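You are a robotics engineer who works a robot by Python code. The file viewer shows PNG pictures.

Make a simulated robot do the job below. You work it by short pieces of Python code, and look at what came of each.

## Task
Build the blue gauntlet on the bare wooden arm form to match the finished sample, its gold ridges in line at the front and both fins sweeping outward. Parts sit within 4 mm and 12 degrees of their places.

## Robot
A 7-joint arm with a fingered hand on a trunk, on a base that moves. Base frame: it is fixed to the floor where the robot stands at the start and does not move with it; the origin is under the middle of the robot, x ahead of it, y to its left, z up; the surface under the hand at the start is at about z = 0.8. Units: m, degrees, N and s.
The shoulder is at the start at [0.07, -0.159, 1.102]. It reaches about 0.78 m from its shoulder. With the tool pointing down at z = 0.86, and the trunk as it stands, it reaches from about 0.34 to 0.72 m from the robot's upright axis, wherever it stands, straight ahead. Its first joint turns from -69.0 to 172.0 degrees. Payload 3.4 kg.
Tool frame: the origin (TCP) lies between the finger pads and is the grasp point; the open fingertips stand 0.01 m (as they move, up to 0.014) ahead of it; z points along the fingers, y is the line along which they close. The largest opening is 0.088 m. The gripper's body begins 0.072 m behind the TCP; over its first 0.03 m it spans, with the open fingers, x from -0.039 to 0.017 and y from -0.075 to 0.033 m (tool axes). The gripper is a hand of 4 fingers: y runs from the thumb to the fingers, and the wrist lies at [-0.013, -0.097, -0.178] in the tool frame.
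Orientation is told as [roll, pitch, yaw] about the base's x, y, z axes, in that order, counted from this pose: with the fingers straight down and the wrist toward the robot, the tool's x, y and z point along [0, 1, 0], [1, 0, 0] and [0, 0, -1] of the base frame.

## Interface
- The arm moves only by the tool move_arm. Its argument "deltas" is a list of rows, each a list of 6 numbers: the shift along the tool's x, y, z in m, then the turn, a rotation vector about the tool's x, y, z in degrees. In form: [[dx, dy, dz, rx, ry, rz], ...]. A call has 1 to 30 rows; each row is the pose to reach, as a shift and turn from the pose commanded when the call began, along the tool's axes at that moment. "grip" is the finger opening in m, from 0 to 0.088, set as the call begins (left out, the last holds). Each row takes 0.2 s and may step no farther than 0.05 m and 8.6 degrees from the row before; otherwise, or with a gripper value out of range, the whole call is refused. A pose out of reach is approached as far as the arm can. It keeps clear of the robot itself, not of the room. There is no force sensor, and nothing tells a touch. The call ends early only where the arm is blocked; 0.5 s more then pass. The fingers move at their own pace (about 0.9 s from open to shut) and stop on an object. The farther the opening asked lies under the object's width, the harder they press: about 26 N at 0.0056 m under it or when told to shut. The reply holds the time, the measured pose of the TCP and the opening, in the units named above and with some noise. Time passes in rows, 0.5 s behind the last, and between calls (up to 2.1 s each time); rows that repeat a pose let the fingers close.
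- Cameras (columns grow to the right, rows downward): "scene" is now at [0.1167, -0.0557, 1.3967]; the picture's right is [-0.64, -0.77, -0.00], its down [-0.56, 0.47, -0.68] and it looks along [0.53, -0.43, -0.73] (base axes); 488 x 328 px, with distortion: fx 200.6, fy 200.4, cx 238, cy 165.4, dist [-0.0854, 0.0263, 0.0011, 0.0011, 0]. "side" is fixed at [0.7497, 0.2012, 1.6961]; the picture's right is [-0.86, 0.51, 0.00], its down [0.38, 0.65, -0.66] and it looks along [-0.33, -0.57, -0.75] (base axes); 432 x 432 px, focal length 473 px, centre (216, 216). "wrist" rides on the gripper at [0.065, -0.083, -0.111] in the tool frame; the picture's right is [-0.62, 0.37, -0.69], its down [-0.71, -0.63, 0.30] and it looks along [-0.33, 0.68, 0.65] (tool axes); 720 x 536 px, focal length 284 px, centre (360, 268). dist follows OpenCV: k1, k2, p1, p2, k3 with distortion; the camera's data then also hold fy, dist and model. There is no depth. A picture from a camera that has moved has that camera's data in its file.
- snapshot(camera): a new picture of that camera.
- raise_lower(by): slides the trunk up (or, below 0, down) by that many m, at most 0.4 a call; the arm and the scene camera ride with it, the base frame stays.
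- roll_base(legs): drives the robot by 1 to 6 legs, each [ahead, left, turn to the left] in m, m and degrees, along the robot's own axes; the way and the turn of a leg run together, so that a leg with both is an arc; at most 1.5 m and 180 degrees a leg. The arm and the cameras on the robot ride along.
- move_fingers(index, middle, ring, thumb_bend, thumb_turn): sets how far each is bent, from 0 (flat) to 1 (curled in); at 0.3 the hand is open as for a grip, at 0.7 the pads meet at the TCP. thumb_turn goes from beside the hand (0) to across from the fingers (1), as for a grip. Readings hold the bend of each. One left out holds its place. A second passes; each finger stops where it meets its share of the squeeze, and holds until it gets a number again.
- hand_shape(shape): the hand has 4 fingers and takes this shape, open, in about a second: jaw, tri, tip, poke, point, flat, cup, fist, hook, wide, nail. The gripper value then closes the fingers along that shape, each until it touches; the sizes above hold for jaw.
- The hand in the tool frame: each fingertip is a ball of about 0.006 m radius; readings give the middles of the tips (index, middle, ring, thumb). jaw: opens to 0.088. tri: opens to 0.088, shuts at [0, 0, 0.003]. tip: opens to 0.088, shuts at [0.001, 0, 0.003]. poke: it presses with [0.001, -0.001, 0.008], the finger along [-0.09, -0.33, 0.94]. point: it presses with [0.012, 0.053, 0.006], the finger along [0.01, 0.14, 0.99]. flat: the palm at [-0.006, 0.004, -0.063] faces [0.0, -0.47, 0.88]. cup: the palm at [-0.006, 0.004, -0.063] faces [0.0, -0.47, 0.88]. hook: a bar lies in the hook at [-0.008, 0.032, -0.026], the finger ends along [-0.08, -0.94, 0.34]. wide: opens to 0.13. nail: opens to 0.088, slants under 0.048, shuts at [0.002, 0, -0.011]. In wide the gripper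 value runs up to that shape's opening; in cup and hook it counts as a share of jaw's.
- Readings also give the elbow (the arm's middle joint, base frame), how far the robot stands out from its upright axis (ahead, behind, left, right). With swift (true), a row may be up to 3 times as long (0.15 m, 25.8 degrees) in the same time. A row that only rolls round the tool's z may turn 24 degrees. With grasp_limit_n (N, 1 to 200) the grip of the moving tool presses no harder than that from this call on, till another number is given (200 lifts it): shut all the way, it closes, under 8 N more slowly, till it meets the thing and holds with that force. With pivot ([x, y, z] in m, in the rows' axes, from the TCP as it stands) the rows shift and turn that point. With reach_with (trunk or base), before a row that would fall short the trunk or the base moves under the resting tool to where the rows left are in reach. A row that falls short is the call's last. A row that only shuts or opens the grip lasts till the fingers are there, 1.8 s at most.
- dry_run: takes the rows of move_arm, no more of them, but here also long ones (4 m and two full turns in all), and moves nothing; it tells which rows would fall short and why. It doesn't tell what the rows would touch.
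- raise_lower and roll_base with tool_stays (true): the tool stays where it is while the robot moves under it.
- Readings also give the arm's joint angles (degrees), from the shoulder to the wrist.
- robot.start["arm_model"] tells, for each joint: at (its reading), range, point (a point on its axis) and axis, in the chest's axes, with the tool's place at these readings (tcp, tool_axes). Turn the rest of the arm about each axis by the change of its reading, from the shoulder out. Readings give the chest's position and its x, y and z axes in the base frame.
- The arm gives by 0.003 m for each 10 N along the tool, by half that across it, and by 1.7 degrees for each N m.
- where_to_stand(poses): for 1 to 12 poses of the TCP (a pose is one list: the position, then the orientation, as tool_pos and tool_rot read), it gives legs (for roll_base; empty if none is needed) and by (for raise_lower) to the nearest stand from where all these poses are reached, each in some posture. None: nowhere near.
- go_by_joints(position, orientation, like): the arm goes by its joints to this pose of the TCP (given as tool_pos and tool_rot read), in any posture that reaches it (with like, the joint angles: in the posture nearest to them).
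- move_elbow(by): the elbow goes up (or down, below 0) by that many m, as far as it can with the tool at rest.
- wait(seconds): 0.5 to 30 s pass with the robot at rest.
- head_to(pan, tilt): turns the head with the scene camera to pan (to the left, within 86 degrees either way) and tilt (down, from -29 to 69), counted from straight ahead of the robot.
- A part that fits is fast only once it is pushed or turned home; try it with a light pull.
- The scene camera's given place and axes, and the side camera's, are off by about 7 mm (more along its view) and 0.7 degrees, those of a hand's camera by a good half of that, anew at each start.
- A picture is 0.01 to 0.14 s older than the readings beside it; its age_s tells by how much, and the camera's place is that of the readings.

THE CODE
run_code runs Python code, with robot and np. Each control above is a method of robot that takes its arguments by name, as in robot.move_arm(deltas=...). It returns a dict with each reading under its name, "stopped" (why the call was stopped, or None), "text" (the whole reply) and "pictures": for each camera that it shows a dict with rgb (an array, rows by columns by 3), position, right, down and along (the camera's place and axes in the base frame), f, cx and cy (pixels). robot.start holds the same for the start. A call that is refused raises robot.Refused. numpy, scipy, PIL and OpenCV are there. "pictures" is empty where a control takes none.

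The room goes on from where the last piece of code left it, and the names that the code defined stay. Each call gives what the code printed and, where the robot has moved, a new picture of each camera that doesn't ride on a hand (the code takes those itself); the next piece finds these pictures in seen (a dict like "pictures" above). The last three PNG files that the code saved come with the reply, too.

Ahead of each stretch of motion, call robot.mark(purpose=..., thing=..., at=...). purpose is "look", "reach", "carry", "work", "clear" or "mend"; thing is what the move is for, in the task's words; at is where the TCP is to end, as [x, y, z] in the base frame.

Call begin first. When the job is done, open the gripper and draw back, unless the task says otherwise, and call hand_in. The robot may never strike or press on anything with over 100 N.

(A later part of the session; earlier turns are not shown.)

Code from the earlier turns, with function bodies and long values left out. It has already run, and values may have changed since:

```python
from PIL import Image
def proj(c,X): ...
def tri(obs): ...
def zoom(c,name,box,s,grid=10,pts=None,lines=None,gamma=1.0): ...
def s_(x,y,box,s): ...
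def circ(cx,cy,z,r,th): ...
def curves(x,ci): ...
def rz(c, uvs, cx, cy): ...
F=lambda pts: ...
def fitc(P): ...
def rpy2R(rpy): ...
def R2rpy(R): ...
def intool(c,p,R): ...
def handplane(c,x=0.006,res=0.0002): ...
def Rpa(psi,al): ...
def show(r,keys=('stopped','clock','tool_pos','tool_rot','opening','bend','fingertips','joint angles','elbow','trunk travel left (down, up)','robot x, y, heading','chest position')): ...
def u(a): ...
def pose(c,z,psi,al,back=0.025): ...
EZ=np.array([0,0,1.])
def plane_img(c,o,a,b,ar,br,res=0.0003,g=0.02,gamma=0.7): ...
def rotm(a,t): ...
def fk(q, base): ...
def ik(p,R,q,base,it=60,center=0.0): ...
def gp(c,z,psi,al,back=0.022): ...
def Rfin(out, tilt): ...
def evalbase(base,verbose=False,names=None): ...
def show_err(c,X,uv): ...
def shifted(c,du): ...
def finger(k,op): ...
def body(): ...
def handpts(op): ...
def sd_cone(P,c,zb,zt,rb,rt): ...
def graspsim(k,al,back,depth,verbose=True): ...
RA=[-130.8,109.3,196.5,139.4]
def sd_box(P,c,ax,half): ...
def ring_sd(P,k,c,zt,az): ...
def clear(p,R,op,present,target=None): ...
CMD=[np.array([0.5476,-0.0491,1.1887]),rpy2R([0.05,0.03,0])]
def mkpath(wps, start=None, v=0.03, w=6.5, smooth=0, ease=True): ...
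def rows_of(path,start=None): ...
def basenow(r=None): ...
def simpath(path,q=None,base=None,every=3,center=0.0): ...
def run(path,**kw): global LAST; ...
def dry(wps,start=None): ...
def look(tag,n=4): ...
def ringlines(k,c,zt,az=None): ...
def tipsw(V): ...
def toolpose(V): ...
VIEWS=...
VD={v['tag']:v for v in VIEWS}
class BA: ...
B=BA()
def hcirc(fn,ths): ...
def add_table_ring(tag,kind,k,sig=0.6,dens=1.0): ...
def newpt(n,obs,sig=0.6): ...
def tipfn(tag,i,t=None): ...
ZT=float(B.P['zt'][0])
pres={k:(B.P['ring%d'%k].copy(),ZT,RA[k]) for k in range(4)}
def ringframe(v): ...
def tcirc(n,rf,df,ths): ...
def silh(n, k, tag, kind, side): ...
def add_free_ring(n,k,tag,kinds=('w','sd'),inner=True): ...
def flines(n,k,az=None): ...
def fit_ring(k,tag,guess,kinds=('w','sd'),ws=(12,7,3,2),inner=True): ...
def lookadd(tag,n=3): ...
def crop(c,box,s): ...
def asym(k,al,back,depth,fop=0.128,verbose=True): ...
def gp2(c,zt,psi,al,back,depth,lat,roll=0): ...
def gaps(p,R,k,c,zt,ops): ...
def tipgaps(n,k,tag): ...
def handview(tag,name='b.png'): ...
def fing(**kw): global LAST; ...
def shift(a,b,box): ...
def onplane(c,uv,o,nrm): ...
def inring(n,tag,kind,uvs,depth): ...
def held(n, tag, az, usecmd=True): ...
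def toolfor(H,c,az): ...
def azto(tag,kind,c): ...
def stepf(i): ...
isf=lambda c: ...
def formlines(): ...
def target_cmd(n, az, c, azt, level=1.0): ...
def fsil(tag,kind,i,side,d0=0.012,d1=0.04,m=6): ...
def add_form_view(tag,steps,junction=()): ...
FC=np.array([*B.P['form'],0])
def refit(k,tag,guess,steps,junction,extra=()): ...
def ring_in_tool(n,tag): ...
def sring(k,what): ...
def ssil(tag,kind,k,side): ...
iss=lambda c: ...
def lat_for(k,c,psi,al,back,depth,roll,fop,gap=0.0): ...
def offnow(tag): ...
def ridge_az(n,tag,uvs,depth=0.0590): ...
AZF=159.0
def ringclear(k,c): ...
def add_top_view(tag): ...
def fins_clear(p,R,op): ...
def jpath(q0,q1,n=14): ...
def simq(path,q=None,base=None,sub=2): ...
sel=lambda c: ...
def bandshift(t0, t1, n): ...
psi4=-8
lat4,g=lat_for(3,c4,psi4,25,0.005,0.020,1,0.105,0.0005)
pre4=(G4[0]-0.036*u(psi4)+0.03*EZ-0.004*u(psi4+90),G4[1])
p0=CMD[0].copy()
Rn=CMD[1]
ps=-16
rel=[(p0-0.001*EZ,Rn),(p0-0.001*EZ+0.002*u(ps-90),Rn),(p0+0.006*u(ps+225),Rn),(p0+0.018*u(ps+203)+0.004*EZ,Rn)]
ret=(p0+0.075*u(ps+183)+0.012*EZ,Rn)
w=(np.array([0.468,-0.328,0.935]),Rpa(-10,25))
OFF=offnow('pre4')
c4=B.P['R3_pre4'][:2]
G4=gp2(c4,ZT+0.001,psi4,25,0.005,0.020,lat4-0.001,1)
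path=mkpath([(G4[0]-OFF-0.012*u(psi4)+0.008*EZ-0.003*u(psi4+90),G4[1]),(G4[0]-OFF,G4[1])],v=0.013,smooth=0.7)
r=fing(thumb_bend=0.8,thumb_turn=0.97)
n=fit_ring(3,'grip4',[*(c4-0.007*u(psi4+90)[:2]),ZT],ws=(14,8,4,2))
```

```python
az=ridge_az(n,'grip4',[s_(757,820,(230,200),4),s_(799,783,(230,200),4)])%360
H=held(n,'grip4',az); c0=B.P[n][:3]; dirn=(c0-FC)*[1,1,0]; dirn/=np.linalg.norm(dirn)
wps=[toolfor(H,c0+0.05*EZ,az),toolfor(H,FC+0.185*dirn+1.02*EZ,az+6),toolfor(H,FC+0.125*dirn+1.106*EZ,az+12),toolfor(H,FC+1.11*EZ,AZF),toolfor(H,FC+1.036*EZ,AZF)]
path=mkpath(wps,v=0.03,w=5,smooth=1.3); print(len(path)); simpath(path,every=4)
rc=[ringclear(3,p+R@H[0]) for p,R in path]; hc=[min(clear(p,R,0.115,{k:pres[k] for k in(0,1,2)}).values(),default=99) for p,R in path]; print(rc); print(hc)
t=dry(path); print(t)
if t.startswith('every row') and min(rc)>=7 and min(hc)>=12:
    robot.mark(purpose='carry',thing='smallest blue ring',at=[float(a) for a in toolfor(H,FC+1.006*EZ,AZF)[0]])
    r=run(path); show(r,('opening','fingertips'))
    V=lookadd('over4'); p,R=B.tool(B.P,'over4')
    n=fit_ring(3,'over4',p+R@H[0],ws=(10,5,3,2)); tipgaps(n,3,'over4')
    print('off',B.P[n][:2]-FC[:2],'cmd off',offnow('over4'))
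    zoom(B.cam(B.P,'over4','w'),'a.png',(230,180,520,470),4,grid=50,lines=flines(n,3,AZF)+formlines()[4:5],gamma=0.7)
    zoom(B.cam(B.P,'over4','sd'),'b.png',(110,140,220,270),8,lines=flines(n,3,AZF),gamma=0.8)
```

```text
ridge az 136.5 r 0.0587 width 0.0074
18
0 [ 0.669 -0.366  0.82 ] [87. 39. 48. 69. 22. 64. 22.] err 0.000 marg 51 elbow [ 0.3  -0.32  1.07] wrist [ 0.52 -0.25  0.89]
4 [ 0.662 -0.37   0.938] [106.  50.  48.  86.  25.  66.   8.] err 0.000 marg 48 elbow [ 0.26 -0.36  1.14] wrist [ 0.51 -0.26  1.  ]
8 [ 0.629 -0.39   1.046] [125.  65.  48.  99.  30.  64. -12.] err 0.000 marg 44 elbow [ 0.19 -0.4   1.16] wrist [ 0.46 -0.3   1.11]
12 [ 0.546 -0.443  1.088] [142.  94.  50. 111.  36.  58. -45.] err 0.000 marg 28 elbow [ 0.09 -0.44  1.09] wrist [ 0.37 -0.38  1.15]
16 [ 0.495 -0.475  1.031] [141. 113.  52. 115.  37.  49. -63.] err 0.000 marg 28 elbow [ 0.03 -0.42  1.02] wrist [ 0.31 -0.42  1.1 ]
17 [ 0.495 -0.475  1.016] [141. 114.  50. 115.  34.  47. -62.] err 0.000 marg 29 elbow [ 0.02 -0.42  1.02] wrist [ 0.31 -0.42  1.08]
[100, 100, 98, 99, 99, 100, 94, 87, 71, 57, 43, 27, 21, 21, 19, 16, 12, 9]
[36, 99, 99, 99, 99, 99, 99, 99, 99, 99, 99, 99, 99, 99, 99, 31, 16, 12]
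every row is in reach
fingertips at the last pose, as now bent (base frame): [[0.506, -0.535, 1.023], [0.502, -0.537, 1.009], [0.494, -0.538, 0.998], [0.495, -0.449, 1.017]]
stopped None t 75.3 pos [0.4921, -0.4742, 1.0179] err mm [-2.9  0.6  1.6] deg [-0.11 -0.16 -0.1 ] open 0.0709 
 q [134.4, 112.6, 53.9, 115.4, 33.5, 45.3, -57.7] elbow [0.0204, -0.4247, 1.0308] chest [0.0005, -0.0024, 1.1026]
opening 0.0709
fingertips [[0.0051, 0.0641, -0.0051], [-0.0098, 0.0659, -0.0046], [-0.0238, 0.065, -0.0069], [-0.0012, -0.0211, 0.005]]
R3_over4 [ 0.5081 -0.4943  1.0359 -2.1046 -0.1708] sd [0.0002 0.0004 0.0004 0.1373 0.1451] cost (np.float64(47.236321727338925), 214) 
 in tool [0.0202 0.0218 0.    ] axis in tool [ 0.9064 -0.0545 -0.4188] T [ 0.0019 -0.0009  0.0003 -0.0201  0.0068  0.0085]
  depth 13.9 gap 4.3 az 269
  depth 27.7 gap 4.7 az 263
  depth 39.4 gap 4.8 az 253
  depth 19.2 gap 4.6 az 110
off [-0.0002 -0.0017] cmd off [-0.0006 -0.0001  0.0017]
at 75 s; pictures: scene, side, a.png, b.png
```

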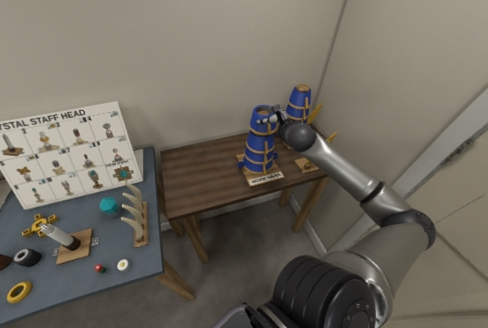

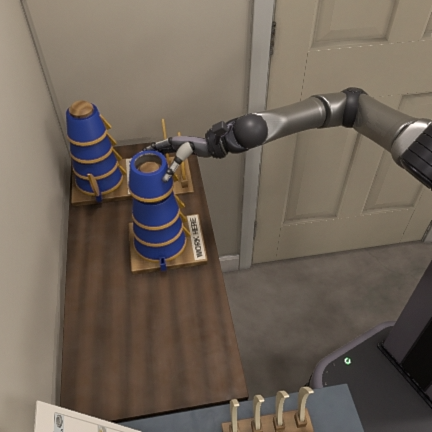

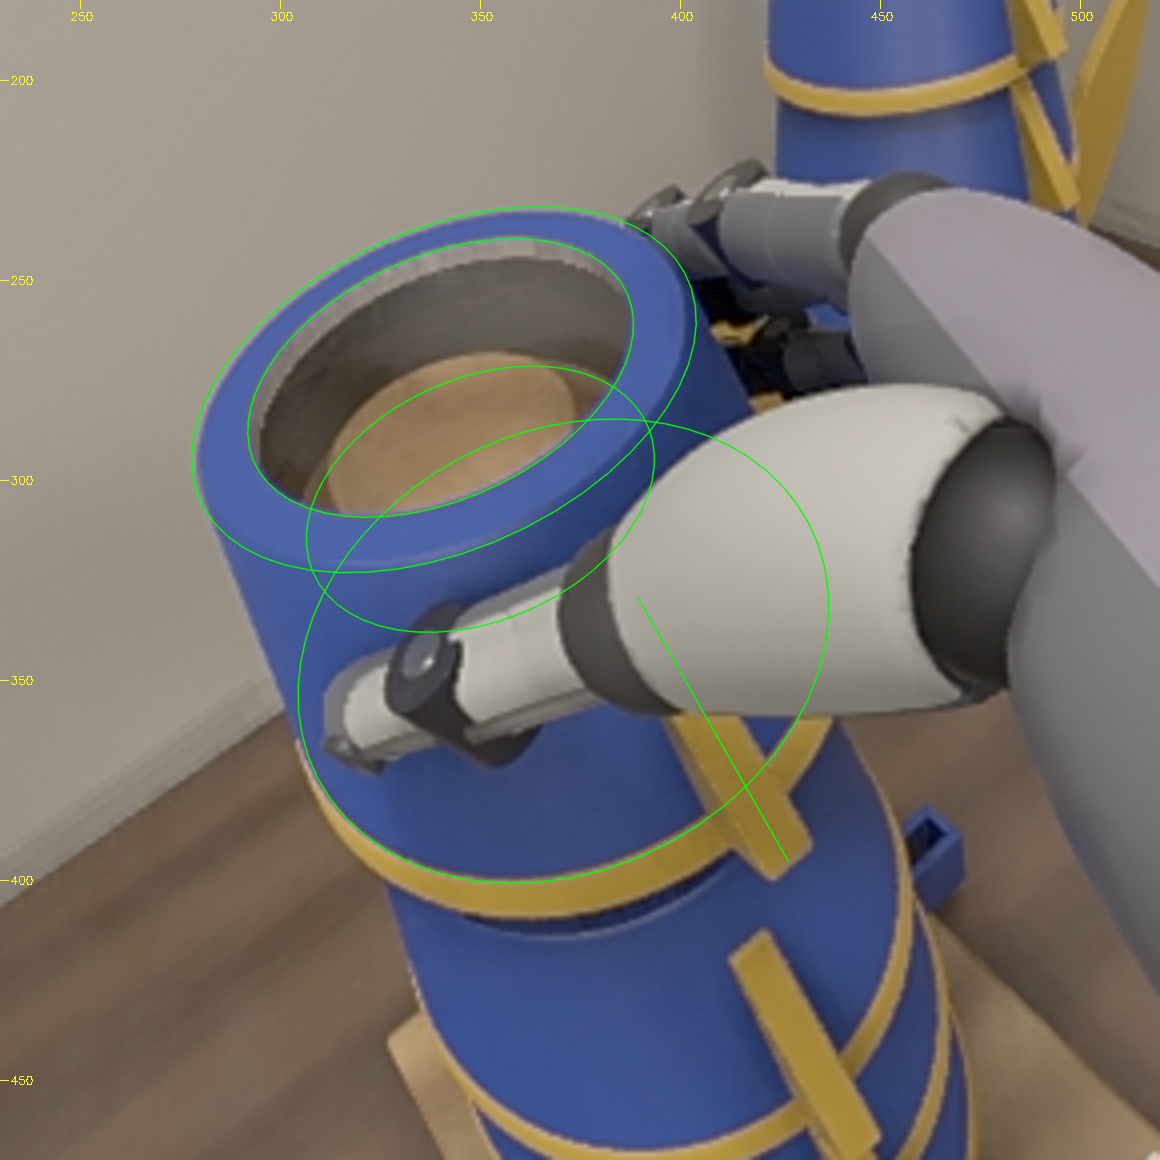

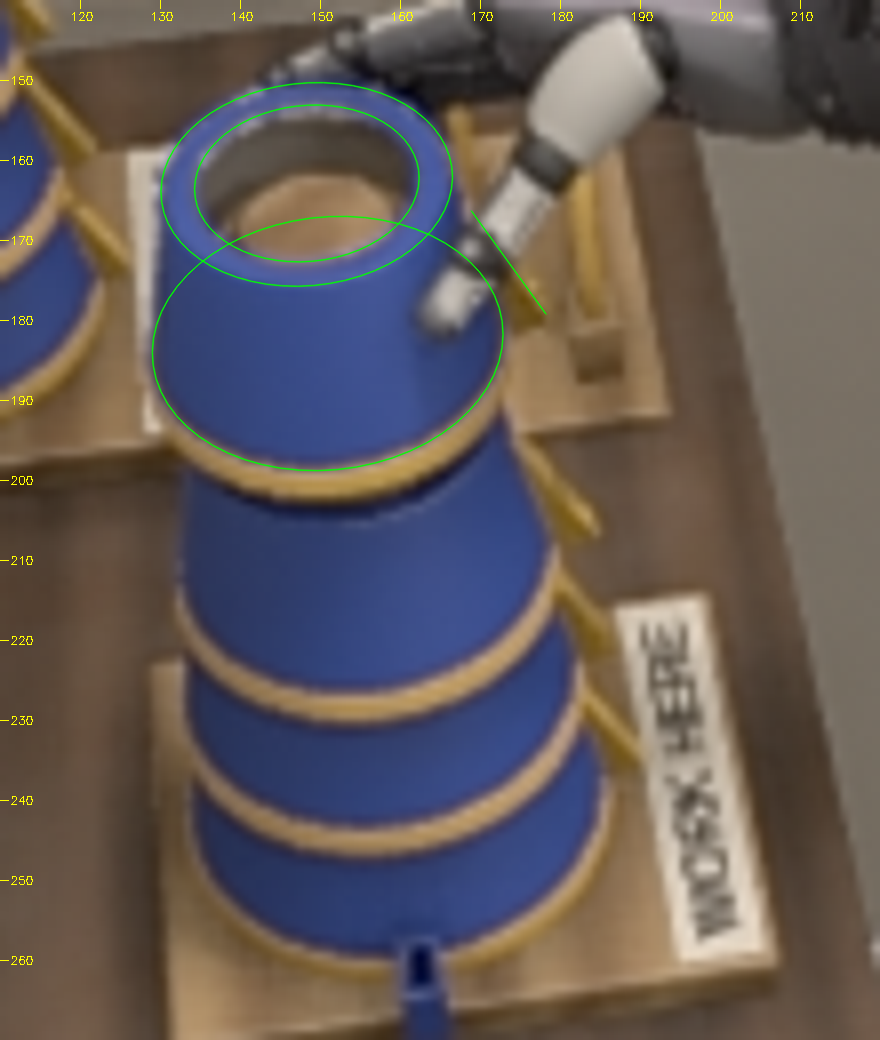

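```python
az=ridge_az(n,'over4',[s_(772,882,(230,180),4),s_(812,846,(230,180),4)])%360
H=held(n,'over4',az)
tg=target_cmd(n,az,FC+np.array([0.0004,0.0005,1.0225]),AZF)
r=run(mkpath([tg],v=0.008,w=1.5))
V=lookadd('low4'); p,R=B.tool(B.P,'low4')
n=fit_ring(3,'low4',p+R@H[0],ws=(5,3,2)); n0=n; h0=ring_in_tool(n,'low4')
d=FC[:2]+[0.0004,0.0005]-B.P[n][:2]; print('d mm',d*1000)
zoom(B.cam(B.P,'low4','w'),'c.png',(230,180,520,470),3,grid=50,lines=flines(n,3,AZF)+formlines()[4:5],gamma=0.7)
if np.linalg.norm(d)<0.003 and np.abs(B.P[n][3:]).max()<1.2:
    p1=CMD[0]+np.r_[d*0.9,-0.002]; dz=B.P[n][2]-0.002-1.0058+0.001
    r=run([(p1,CMD[1])]+mkpath([(p1-dz*EZ,CMD[1])],start=(p1,CMD[1]),v=0.006))
    V=lookadd('seat4'); p,R=B.tool(B.P,'seat4'); print('shift px',bandshift('low4','seat4',n0))
    n=fit_ring(3,'seat4',p+R@h0[0],ws=(5,3,2))
tag=VIEWS[-1]['tag']
zoom(B.cam(B.P,tag,'w'),'a.png',(230,150,520,520),3,grid=50,gamma=0.7)
zoom(B.cam(B.P,tag,'sd'),'b.png',(60,90,230,290),6,gamma=0.8)
```

```text
ridge az 159.4 r 0.0587 width 0.0073
stopped None t 76.2 pos [0.4934, -0.472, 1.0047] err mm [-2.3 -0.2  1. ] deg [-0.   -0.09 -0.05] open 0.0708 
 q [134.6, 112.6, 51.8, 115.3, 32.6, 45.0, -54.8] elbow [0.0197, -0.4232, 1.0288] chest [0.0005, -0.0024, 1.1026]
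R3_low4 [ 0.5091 -0.4922  1.0222  0.0734  0.0465] sd [0.0002 0.0004 0.0004 0.1371 0.1458] cost (np.float64(42.23486832656327), 212) 
 in tool [ 0.0202  0.0218 -0.    ] axis in tool [ 0.9065 -0.054  -0.4187] T [ 0.0012 -0.0007  0.0002 -0.016   0.0015  0.0048]
d mm [-0.3398  0.0969]
stopped None t 77.6 pos [0.4927, -0.4699, 0.9874] err mm [-2.7  1.8  1.1] deg [-0.27 -0.25 -0.05] open 0.0709 
 q [134.5, 113.4, 49.0, 115.1, 29.1, 42.9, -52.4] elbow [0.0207, -0.4223, 1.0232] chest [-0.0002, -0.0003, 1.1012]
shift px 0.4825988728662268
R3_seat4 [ 0.5082 -0.491   1.0075 -0.2554 -0.5488] sd [0.0002 0.0004 0.0004 0.1549 0.1689] cost (np.float64(51.76738489664397), 158) 
 in tool [ 0.0211  0.0214 -0.0006] axis in tool [ 0.9033 -0.0591 -0.4249] T [ 0.0019 -0.0013  0.001  -0.0119 -0.0005  0.0065]
at 78 s; pictures: scene, side, c.png, a.png, b.png
```

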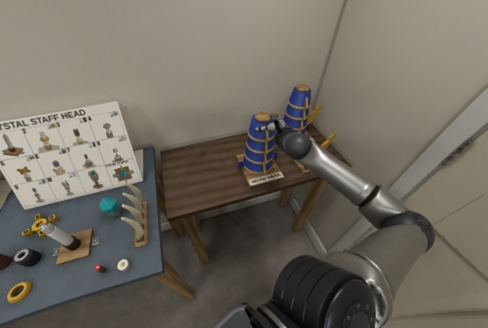

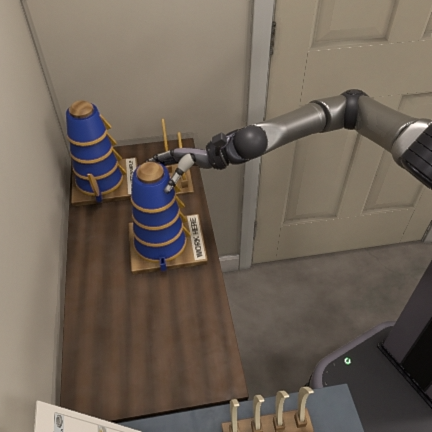

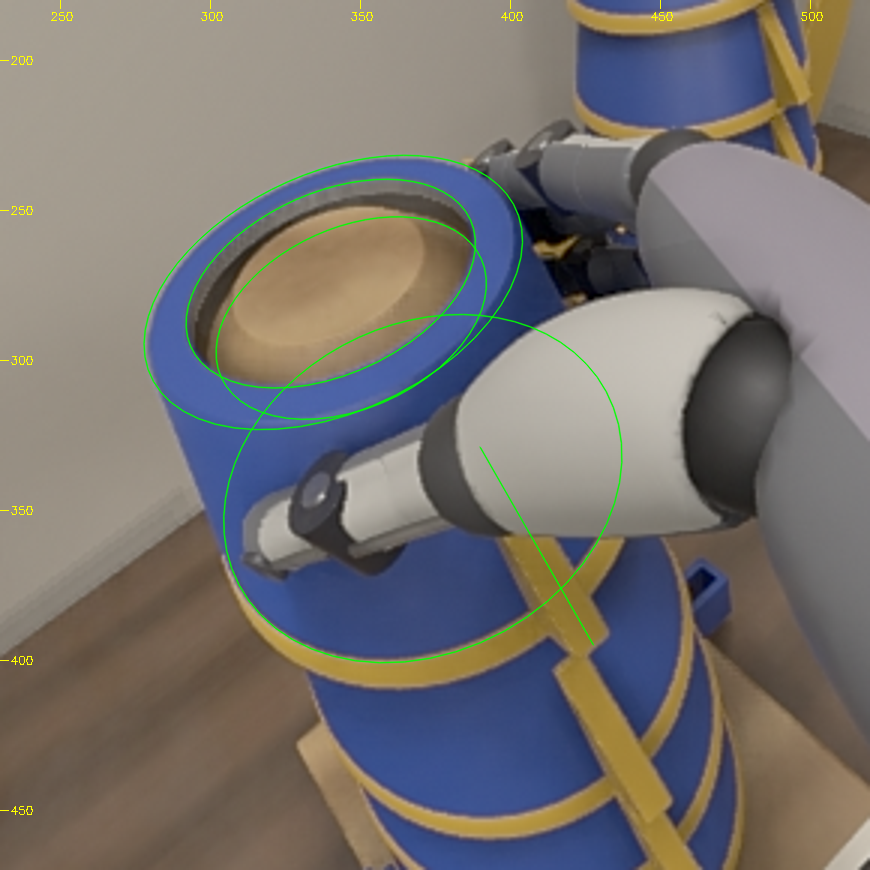

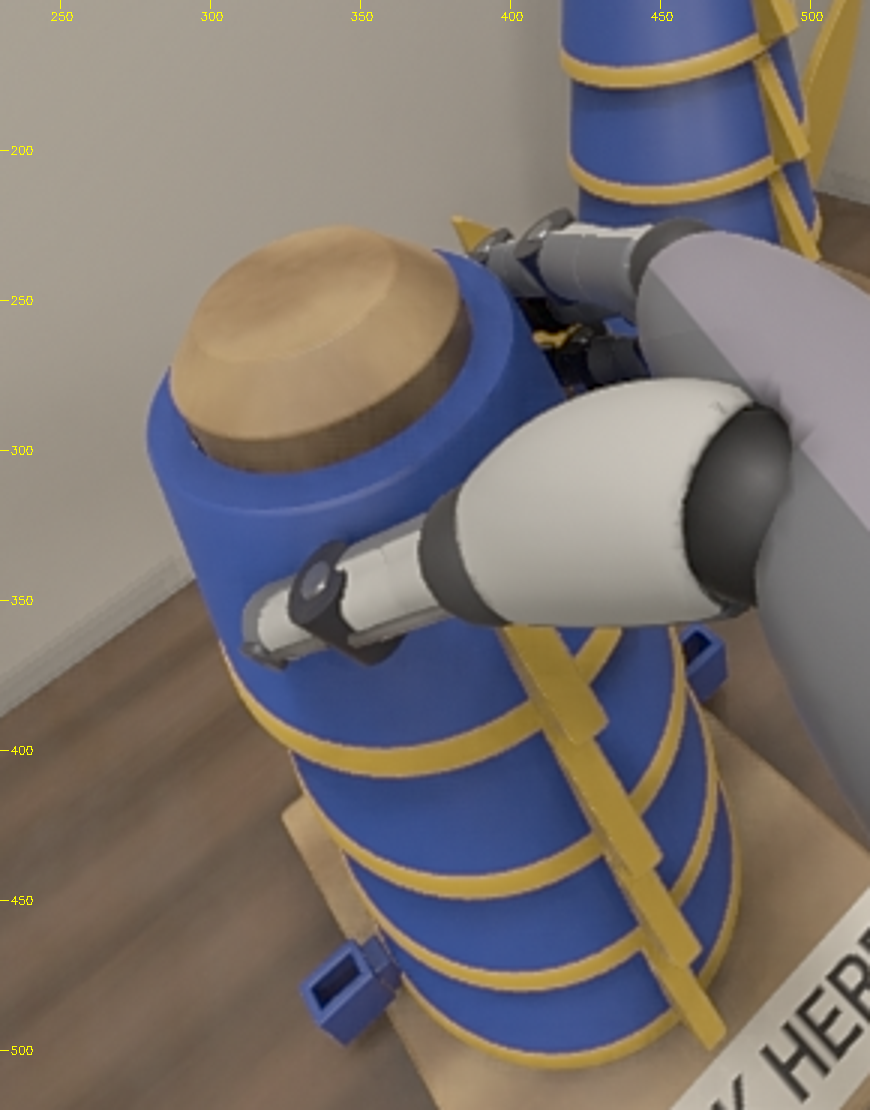

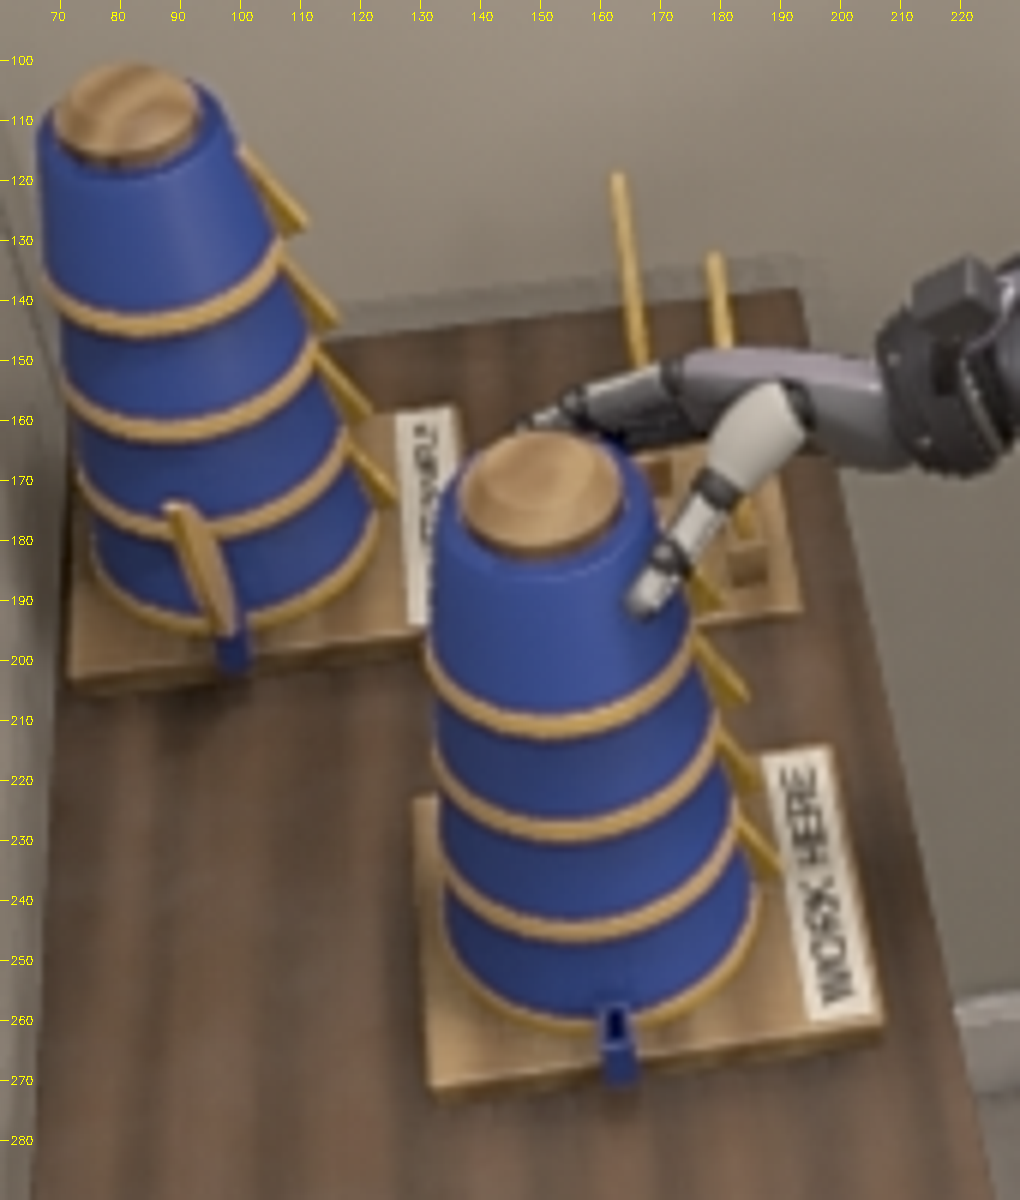

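```python
pres[3]=(FC[:2].copy(),1.006,159.0)
E1=u(-21.0); E2=u(69.0)
SMP=np.array([*B.P['smp'][:2],0])
Image.fromarray(np.hstack([plane_img(B.cam(B.P,t,'w'),SMP-0.003*E1,-E2,EZ,(-0.15,-0.05),(0.77,0.94),res=0.00017,g=0.01) for t in('seat2','low2c')])).save('a.png')
zoom(B.cam(B.P,'ret1','w'),'b.png',(385,55,475,245),7,grid=10,gamma=0.7)
zoom(B.cam(B.P,'seat1','w'),'c.png',(425,40,520,230),7,grid=10,gamma=0.7)
```

```text
at 78 s; pictures: a.png, b.png, c.png
```

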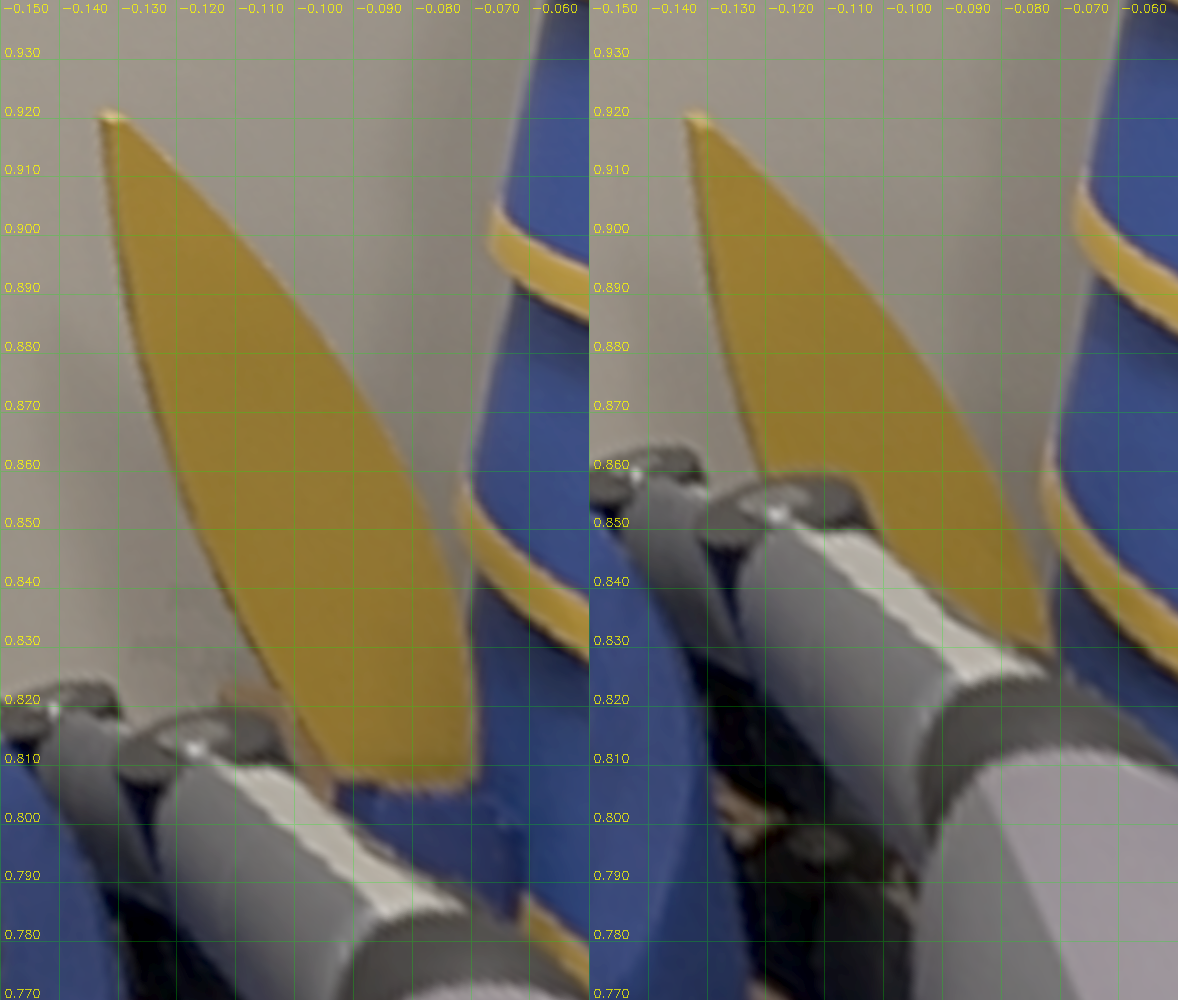

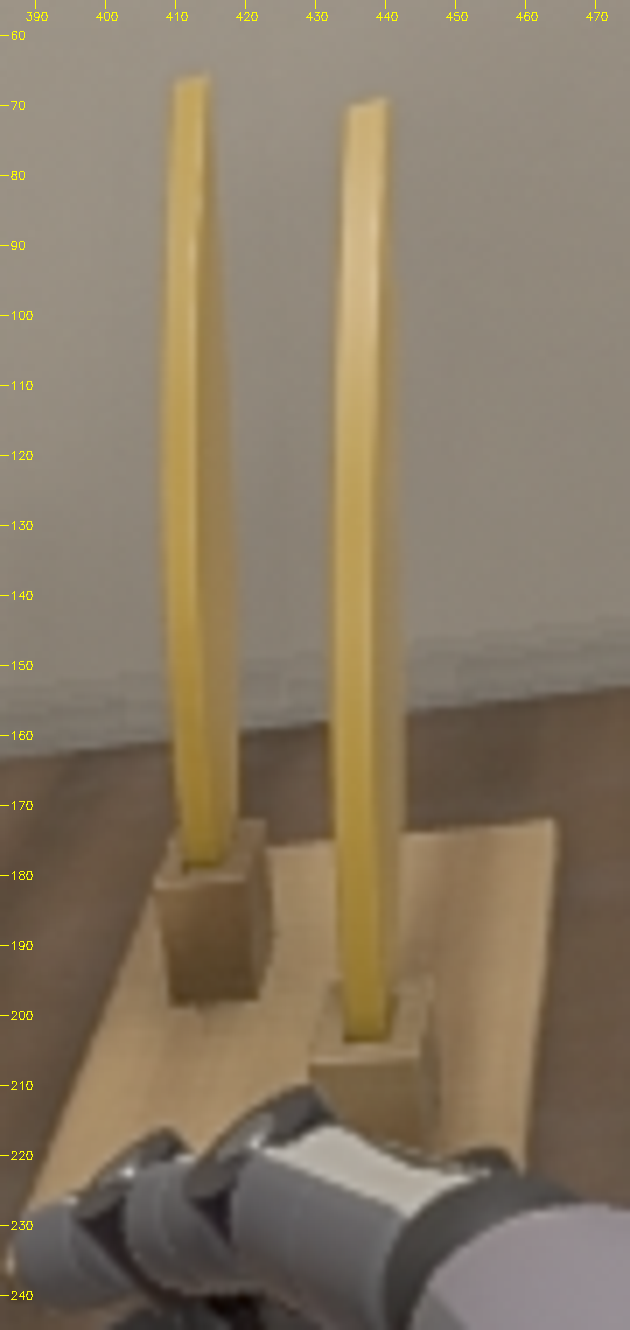

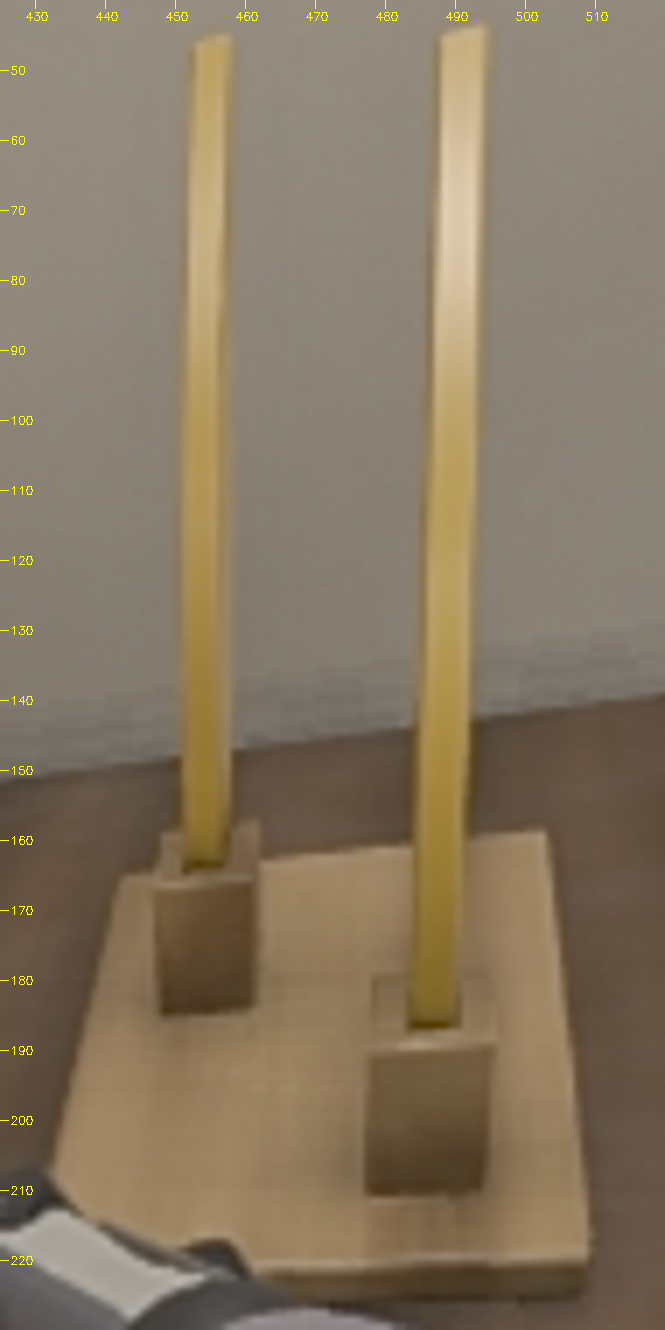

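```python
import inspect
Image.fromarray(np.clip(VD['seat4']['w']['rgb'],0,255).astype(np.uint8)).save('a.png')
Image.fromarray(np.clip(VD['seat4']['sd']['rgb'],0,255).astype(np.uint8)).resize((864,864),Image.BICUBIC).save('b.png')
Image.fromarray(np.clip(VD['seat4']['sc']['rgb'],0,255).astype(np.uint8)).resize((976,656),Image.BICUBIC).save('c.png')
```

```text
at 78 s; pictures: a.png, b.png, c.png
```

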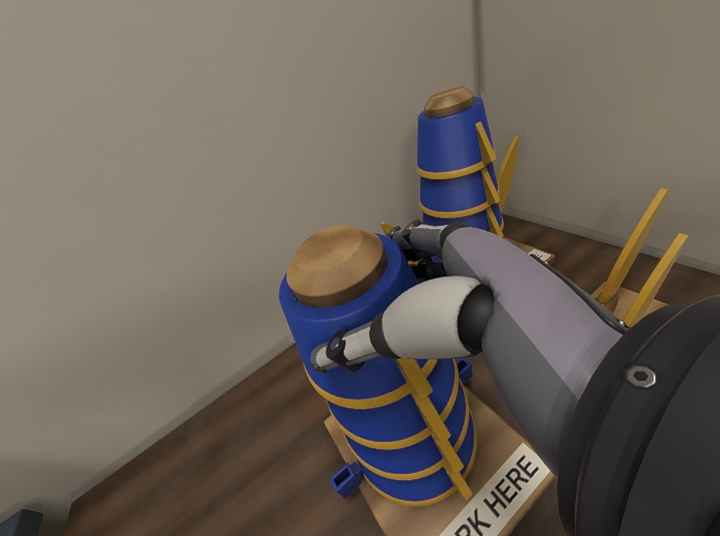

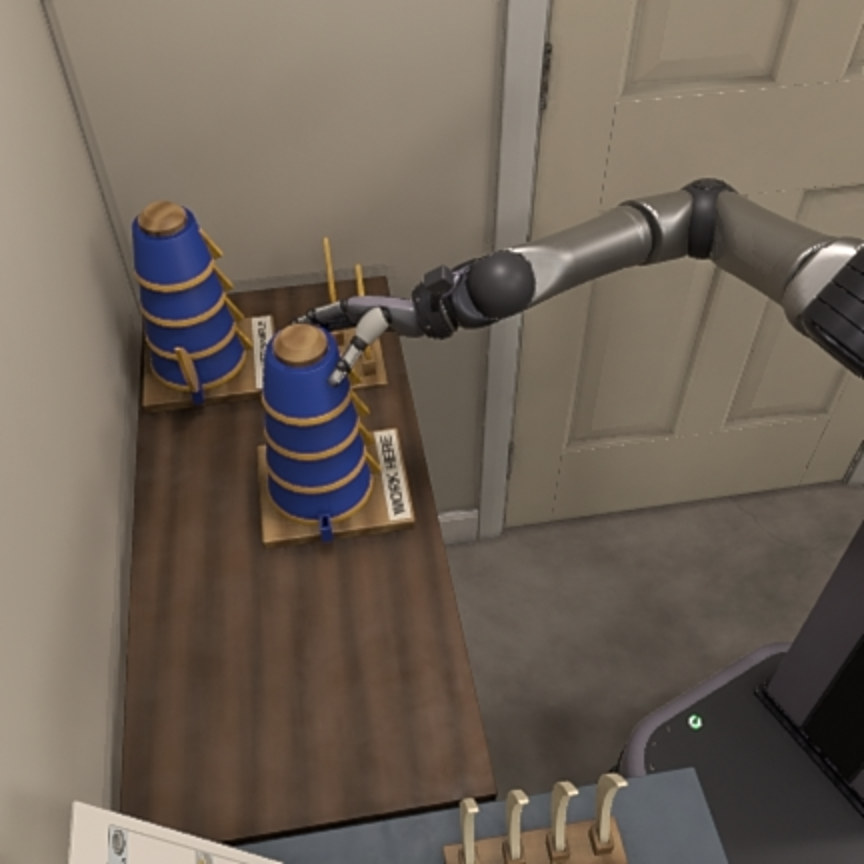

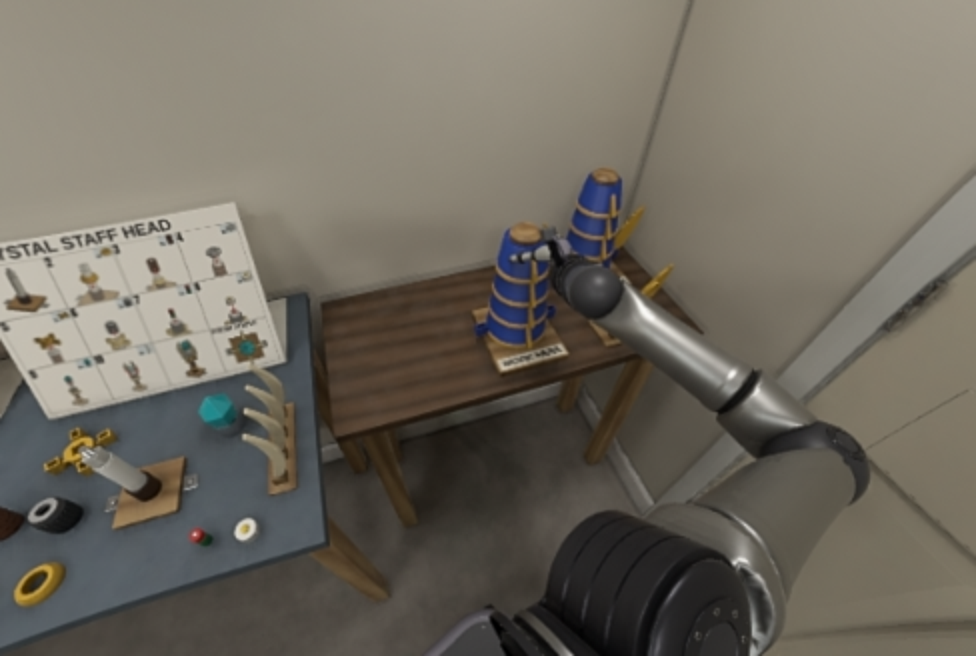

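```python
b1=(385,55); b2=(425,40); b3=(55,85); b4=(235,75)
obsB=[('ret1','w',s_(192,78,b1,7)),('seat1','w',s_(211,38,b2,7)),('start','sd',s_(862,272,b3,8)),('grip1','sc',s_(1018,570,b4,10))]
obsA=[('ret1','w',s_(367,102,b1,7)),('seat1','w',s_(464,30,b2,7)),('start','sd',s_(993,378,b3,8)),('grip1','sc',s_(935,662,b4,10))]
for o in (obsA,obsB):
    X,e=tri([(B.cam(B.P,t,k),uv) for t,k,uv in o]); print(np.round(X,4),e,'d,l',X@E1,X@E2)
ims=[]
for t in ['ret1','pre2','ret2','ret3','over4','seat4']:
    c=B.cam(B.P,t,'w'); uv=proj(c,[[0.36,-0.70,0.85]])[0]; print(t,np.round(c['position'],3),uv)
    x,y=int(uv[0]),int(uv[1]); ims.append(crop(c,(x-70,y-100,x+70,y+100),3))
Image.fromarray(np.vstack([np.hstack(ims[:3]),np.hstack(ims[3:])])).save('a.png')
```

```text
[ 0.3408 -0.6975  0.9037] [array([ 0.8, -0.2]), array([-0.1, -0.1]), array([-0.2,  0.2]), array([ 0. , -0.1])] d,l 0.5681786486477374 -0.5290718055007203
[ 0.3512 -0.7725  0.9038] [array([ 0.3, -0.3]), array([-0.2,  0.2]), array([-0.2, -0.5]), array([-0.3,  0.3])] d,l 0.6047218559220776 -0.5953270870972233
ret1 [ 0.426 -0.364  0.951] [423.3349 131.2704]
pre2 [ 0.451 -0.181  0.944] [435.0303 100.8048]
ret2 [ 0.354 -0.458  1.031] [651.0605 250.7909]
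ret3 [ 0.412 -0.353  1.054] [462.8401 218.2519]
over4 [ 0.402 -0.415  1.127] [624.5748 310.344 ]
seat4 [ 0.403 -0.414  1.101] [633.6069 277.4414]
at 78 s; pictures: a.png
```

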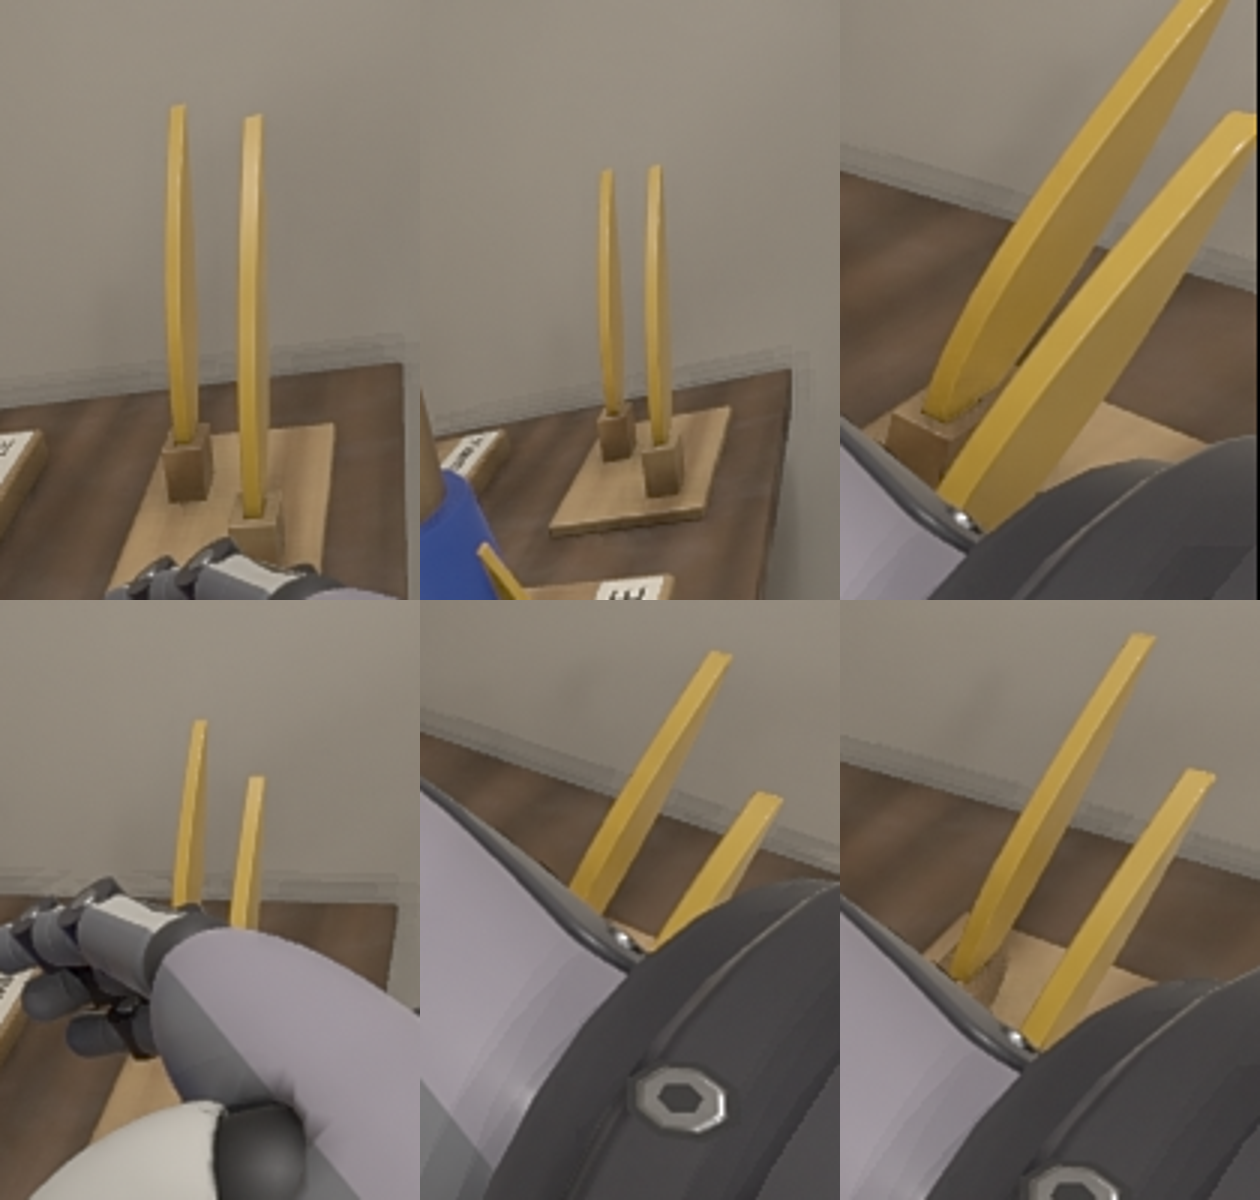

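```python
def T2(o): 
    X,e=tri([(B.cam(B.P,t,k),uv) for t,k,uv in o]); print(np.round(X,4),e,'d,l %.4f %.4f'%(X@E1,X@E2)); return X
T2([('ret1','w',s_(157,882,b1,7)),('seat1','w',s_(155,880,b2,7))])
T2([('ret1','w',s_(228,878,b1,7)),('seat1','w',s_(255,874,b2,7))])
T2([('ret1','w',s_(312,1062,b1,7)),('seat1','w',s_(368,1050,b2,7))])
T2([('ret1','w',s_(415,1057,b1,7)),('seat1','w',s_(495,1045,b2,7))])
for t in VD:
    c=B.cam(B.P,t,'w'); uv=proj(c,[[0.36,-0.70,0.85]])[0]; v=np.array([0.36,-0.70,0.85])-c['position']
    if v@c['along']>0 and 0<uv[0]<720 and 0<uv[1]<536: print(t,np.round(c['position'],3),np.round(uv),'d',round(c['position']@E1,3))
ims=[plane_img(B.cam(B.P,'ret2','w'),E1*(0.6047-0.003),-E2,EZ,(0.50,0.62),(0.76,0.92),res=0.0002,g=0.01),plane_img(B.cam(B.P,'start','sc'),E1*(0.6047-0.003),-E2,EZ,(0.50,0.62),(0.76,0.92),res=0.0002,g=0.01)]
Image.fromarray(np.hstack(ims)).save('a.png')
```

```text
[ 0.3841 -0.7056  0.7955] [array([-0.2, -0.4]), array([0.1, 0.4])] d,l 0.6115 -0.5210
[ 0.3756 -0.6796  0.8043] [array([0. , 0.1]), array([-0. , -0.1])] d,l 0.5942 -0.4998
[ 0.373  -0.6374  0.7919] [array([-0.1, -0.4]), array([0.1, 0.4])] d,l 0.5767 -0.4614
[ 0.3605 -0.6247  0.7956] [array([0. , 0.1]), array([-0. , -0.1])] d,l 0.5604 -0.4540
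over1 [ 0.475 -0.367  1.104] [467. 235.] d 0.575
low1 [ 0.477 -0.366  1.   ] [469. 163.] d 0.576
low1b [ 0.476 -0.369  0.998] [469. 163.] d 0.576
low1c [ 0.477 -0.368  0.986] [470. 152.] d 0.577
seat1 [ 0.474 -0.369  0.942] [469. 112.] d 0.575
rel1 [ 0.474 -0.37   0.939] [468. 110.] d 0.575
ret1 [ 0.426 -0.364  0.951] [423. 131.] d 0.529
pre2 [ 0.451 -0.181  0.944] [435. 101.] d 0.486
at2 [ 0.494 -0.188  0.915] [426.  83.] d 0.529
grip2 [ 0.493 -0.188  0.914] [427.  82.] d 0.528
over2 [ 0.387 -0.434  1.105] [682. 336.] d 0.517
low2 [ 0.387 -0.438  1.051] [711. 267.] d 0.518
ret2 [ 0.354 -0.458  1.031] [651. 251.] d 0.495
over3 [ 0.462 -0.369  1.113] [506. 253.] d 0.563
low3 [ 0.462 -0.372  1.101] [503. 249.] d 0.564
low3c [ 0.462 -0.37   1.085] [504. 238.] d 0.564
seat3 [ 0.463 -0.371  1.045] [508. 212.] d 0.565
ret3 [ 0.412 -0.353  1.054] [463. 218.] d 0.511
pre4 [ 0.577 -0.275  0.946] [680.  58.] d 0.637
over4 [ 0.402 -0.415  1.127] [625. 310.] d 0.524
low4 [ 0.404 -0.415  1.117] [629. 289.] d 0.526
seat4 [ 0.403 -0.414  1.101] [634. 277.] d 0.525
at 78 s; pictures: a.png
```

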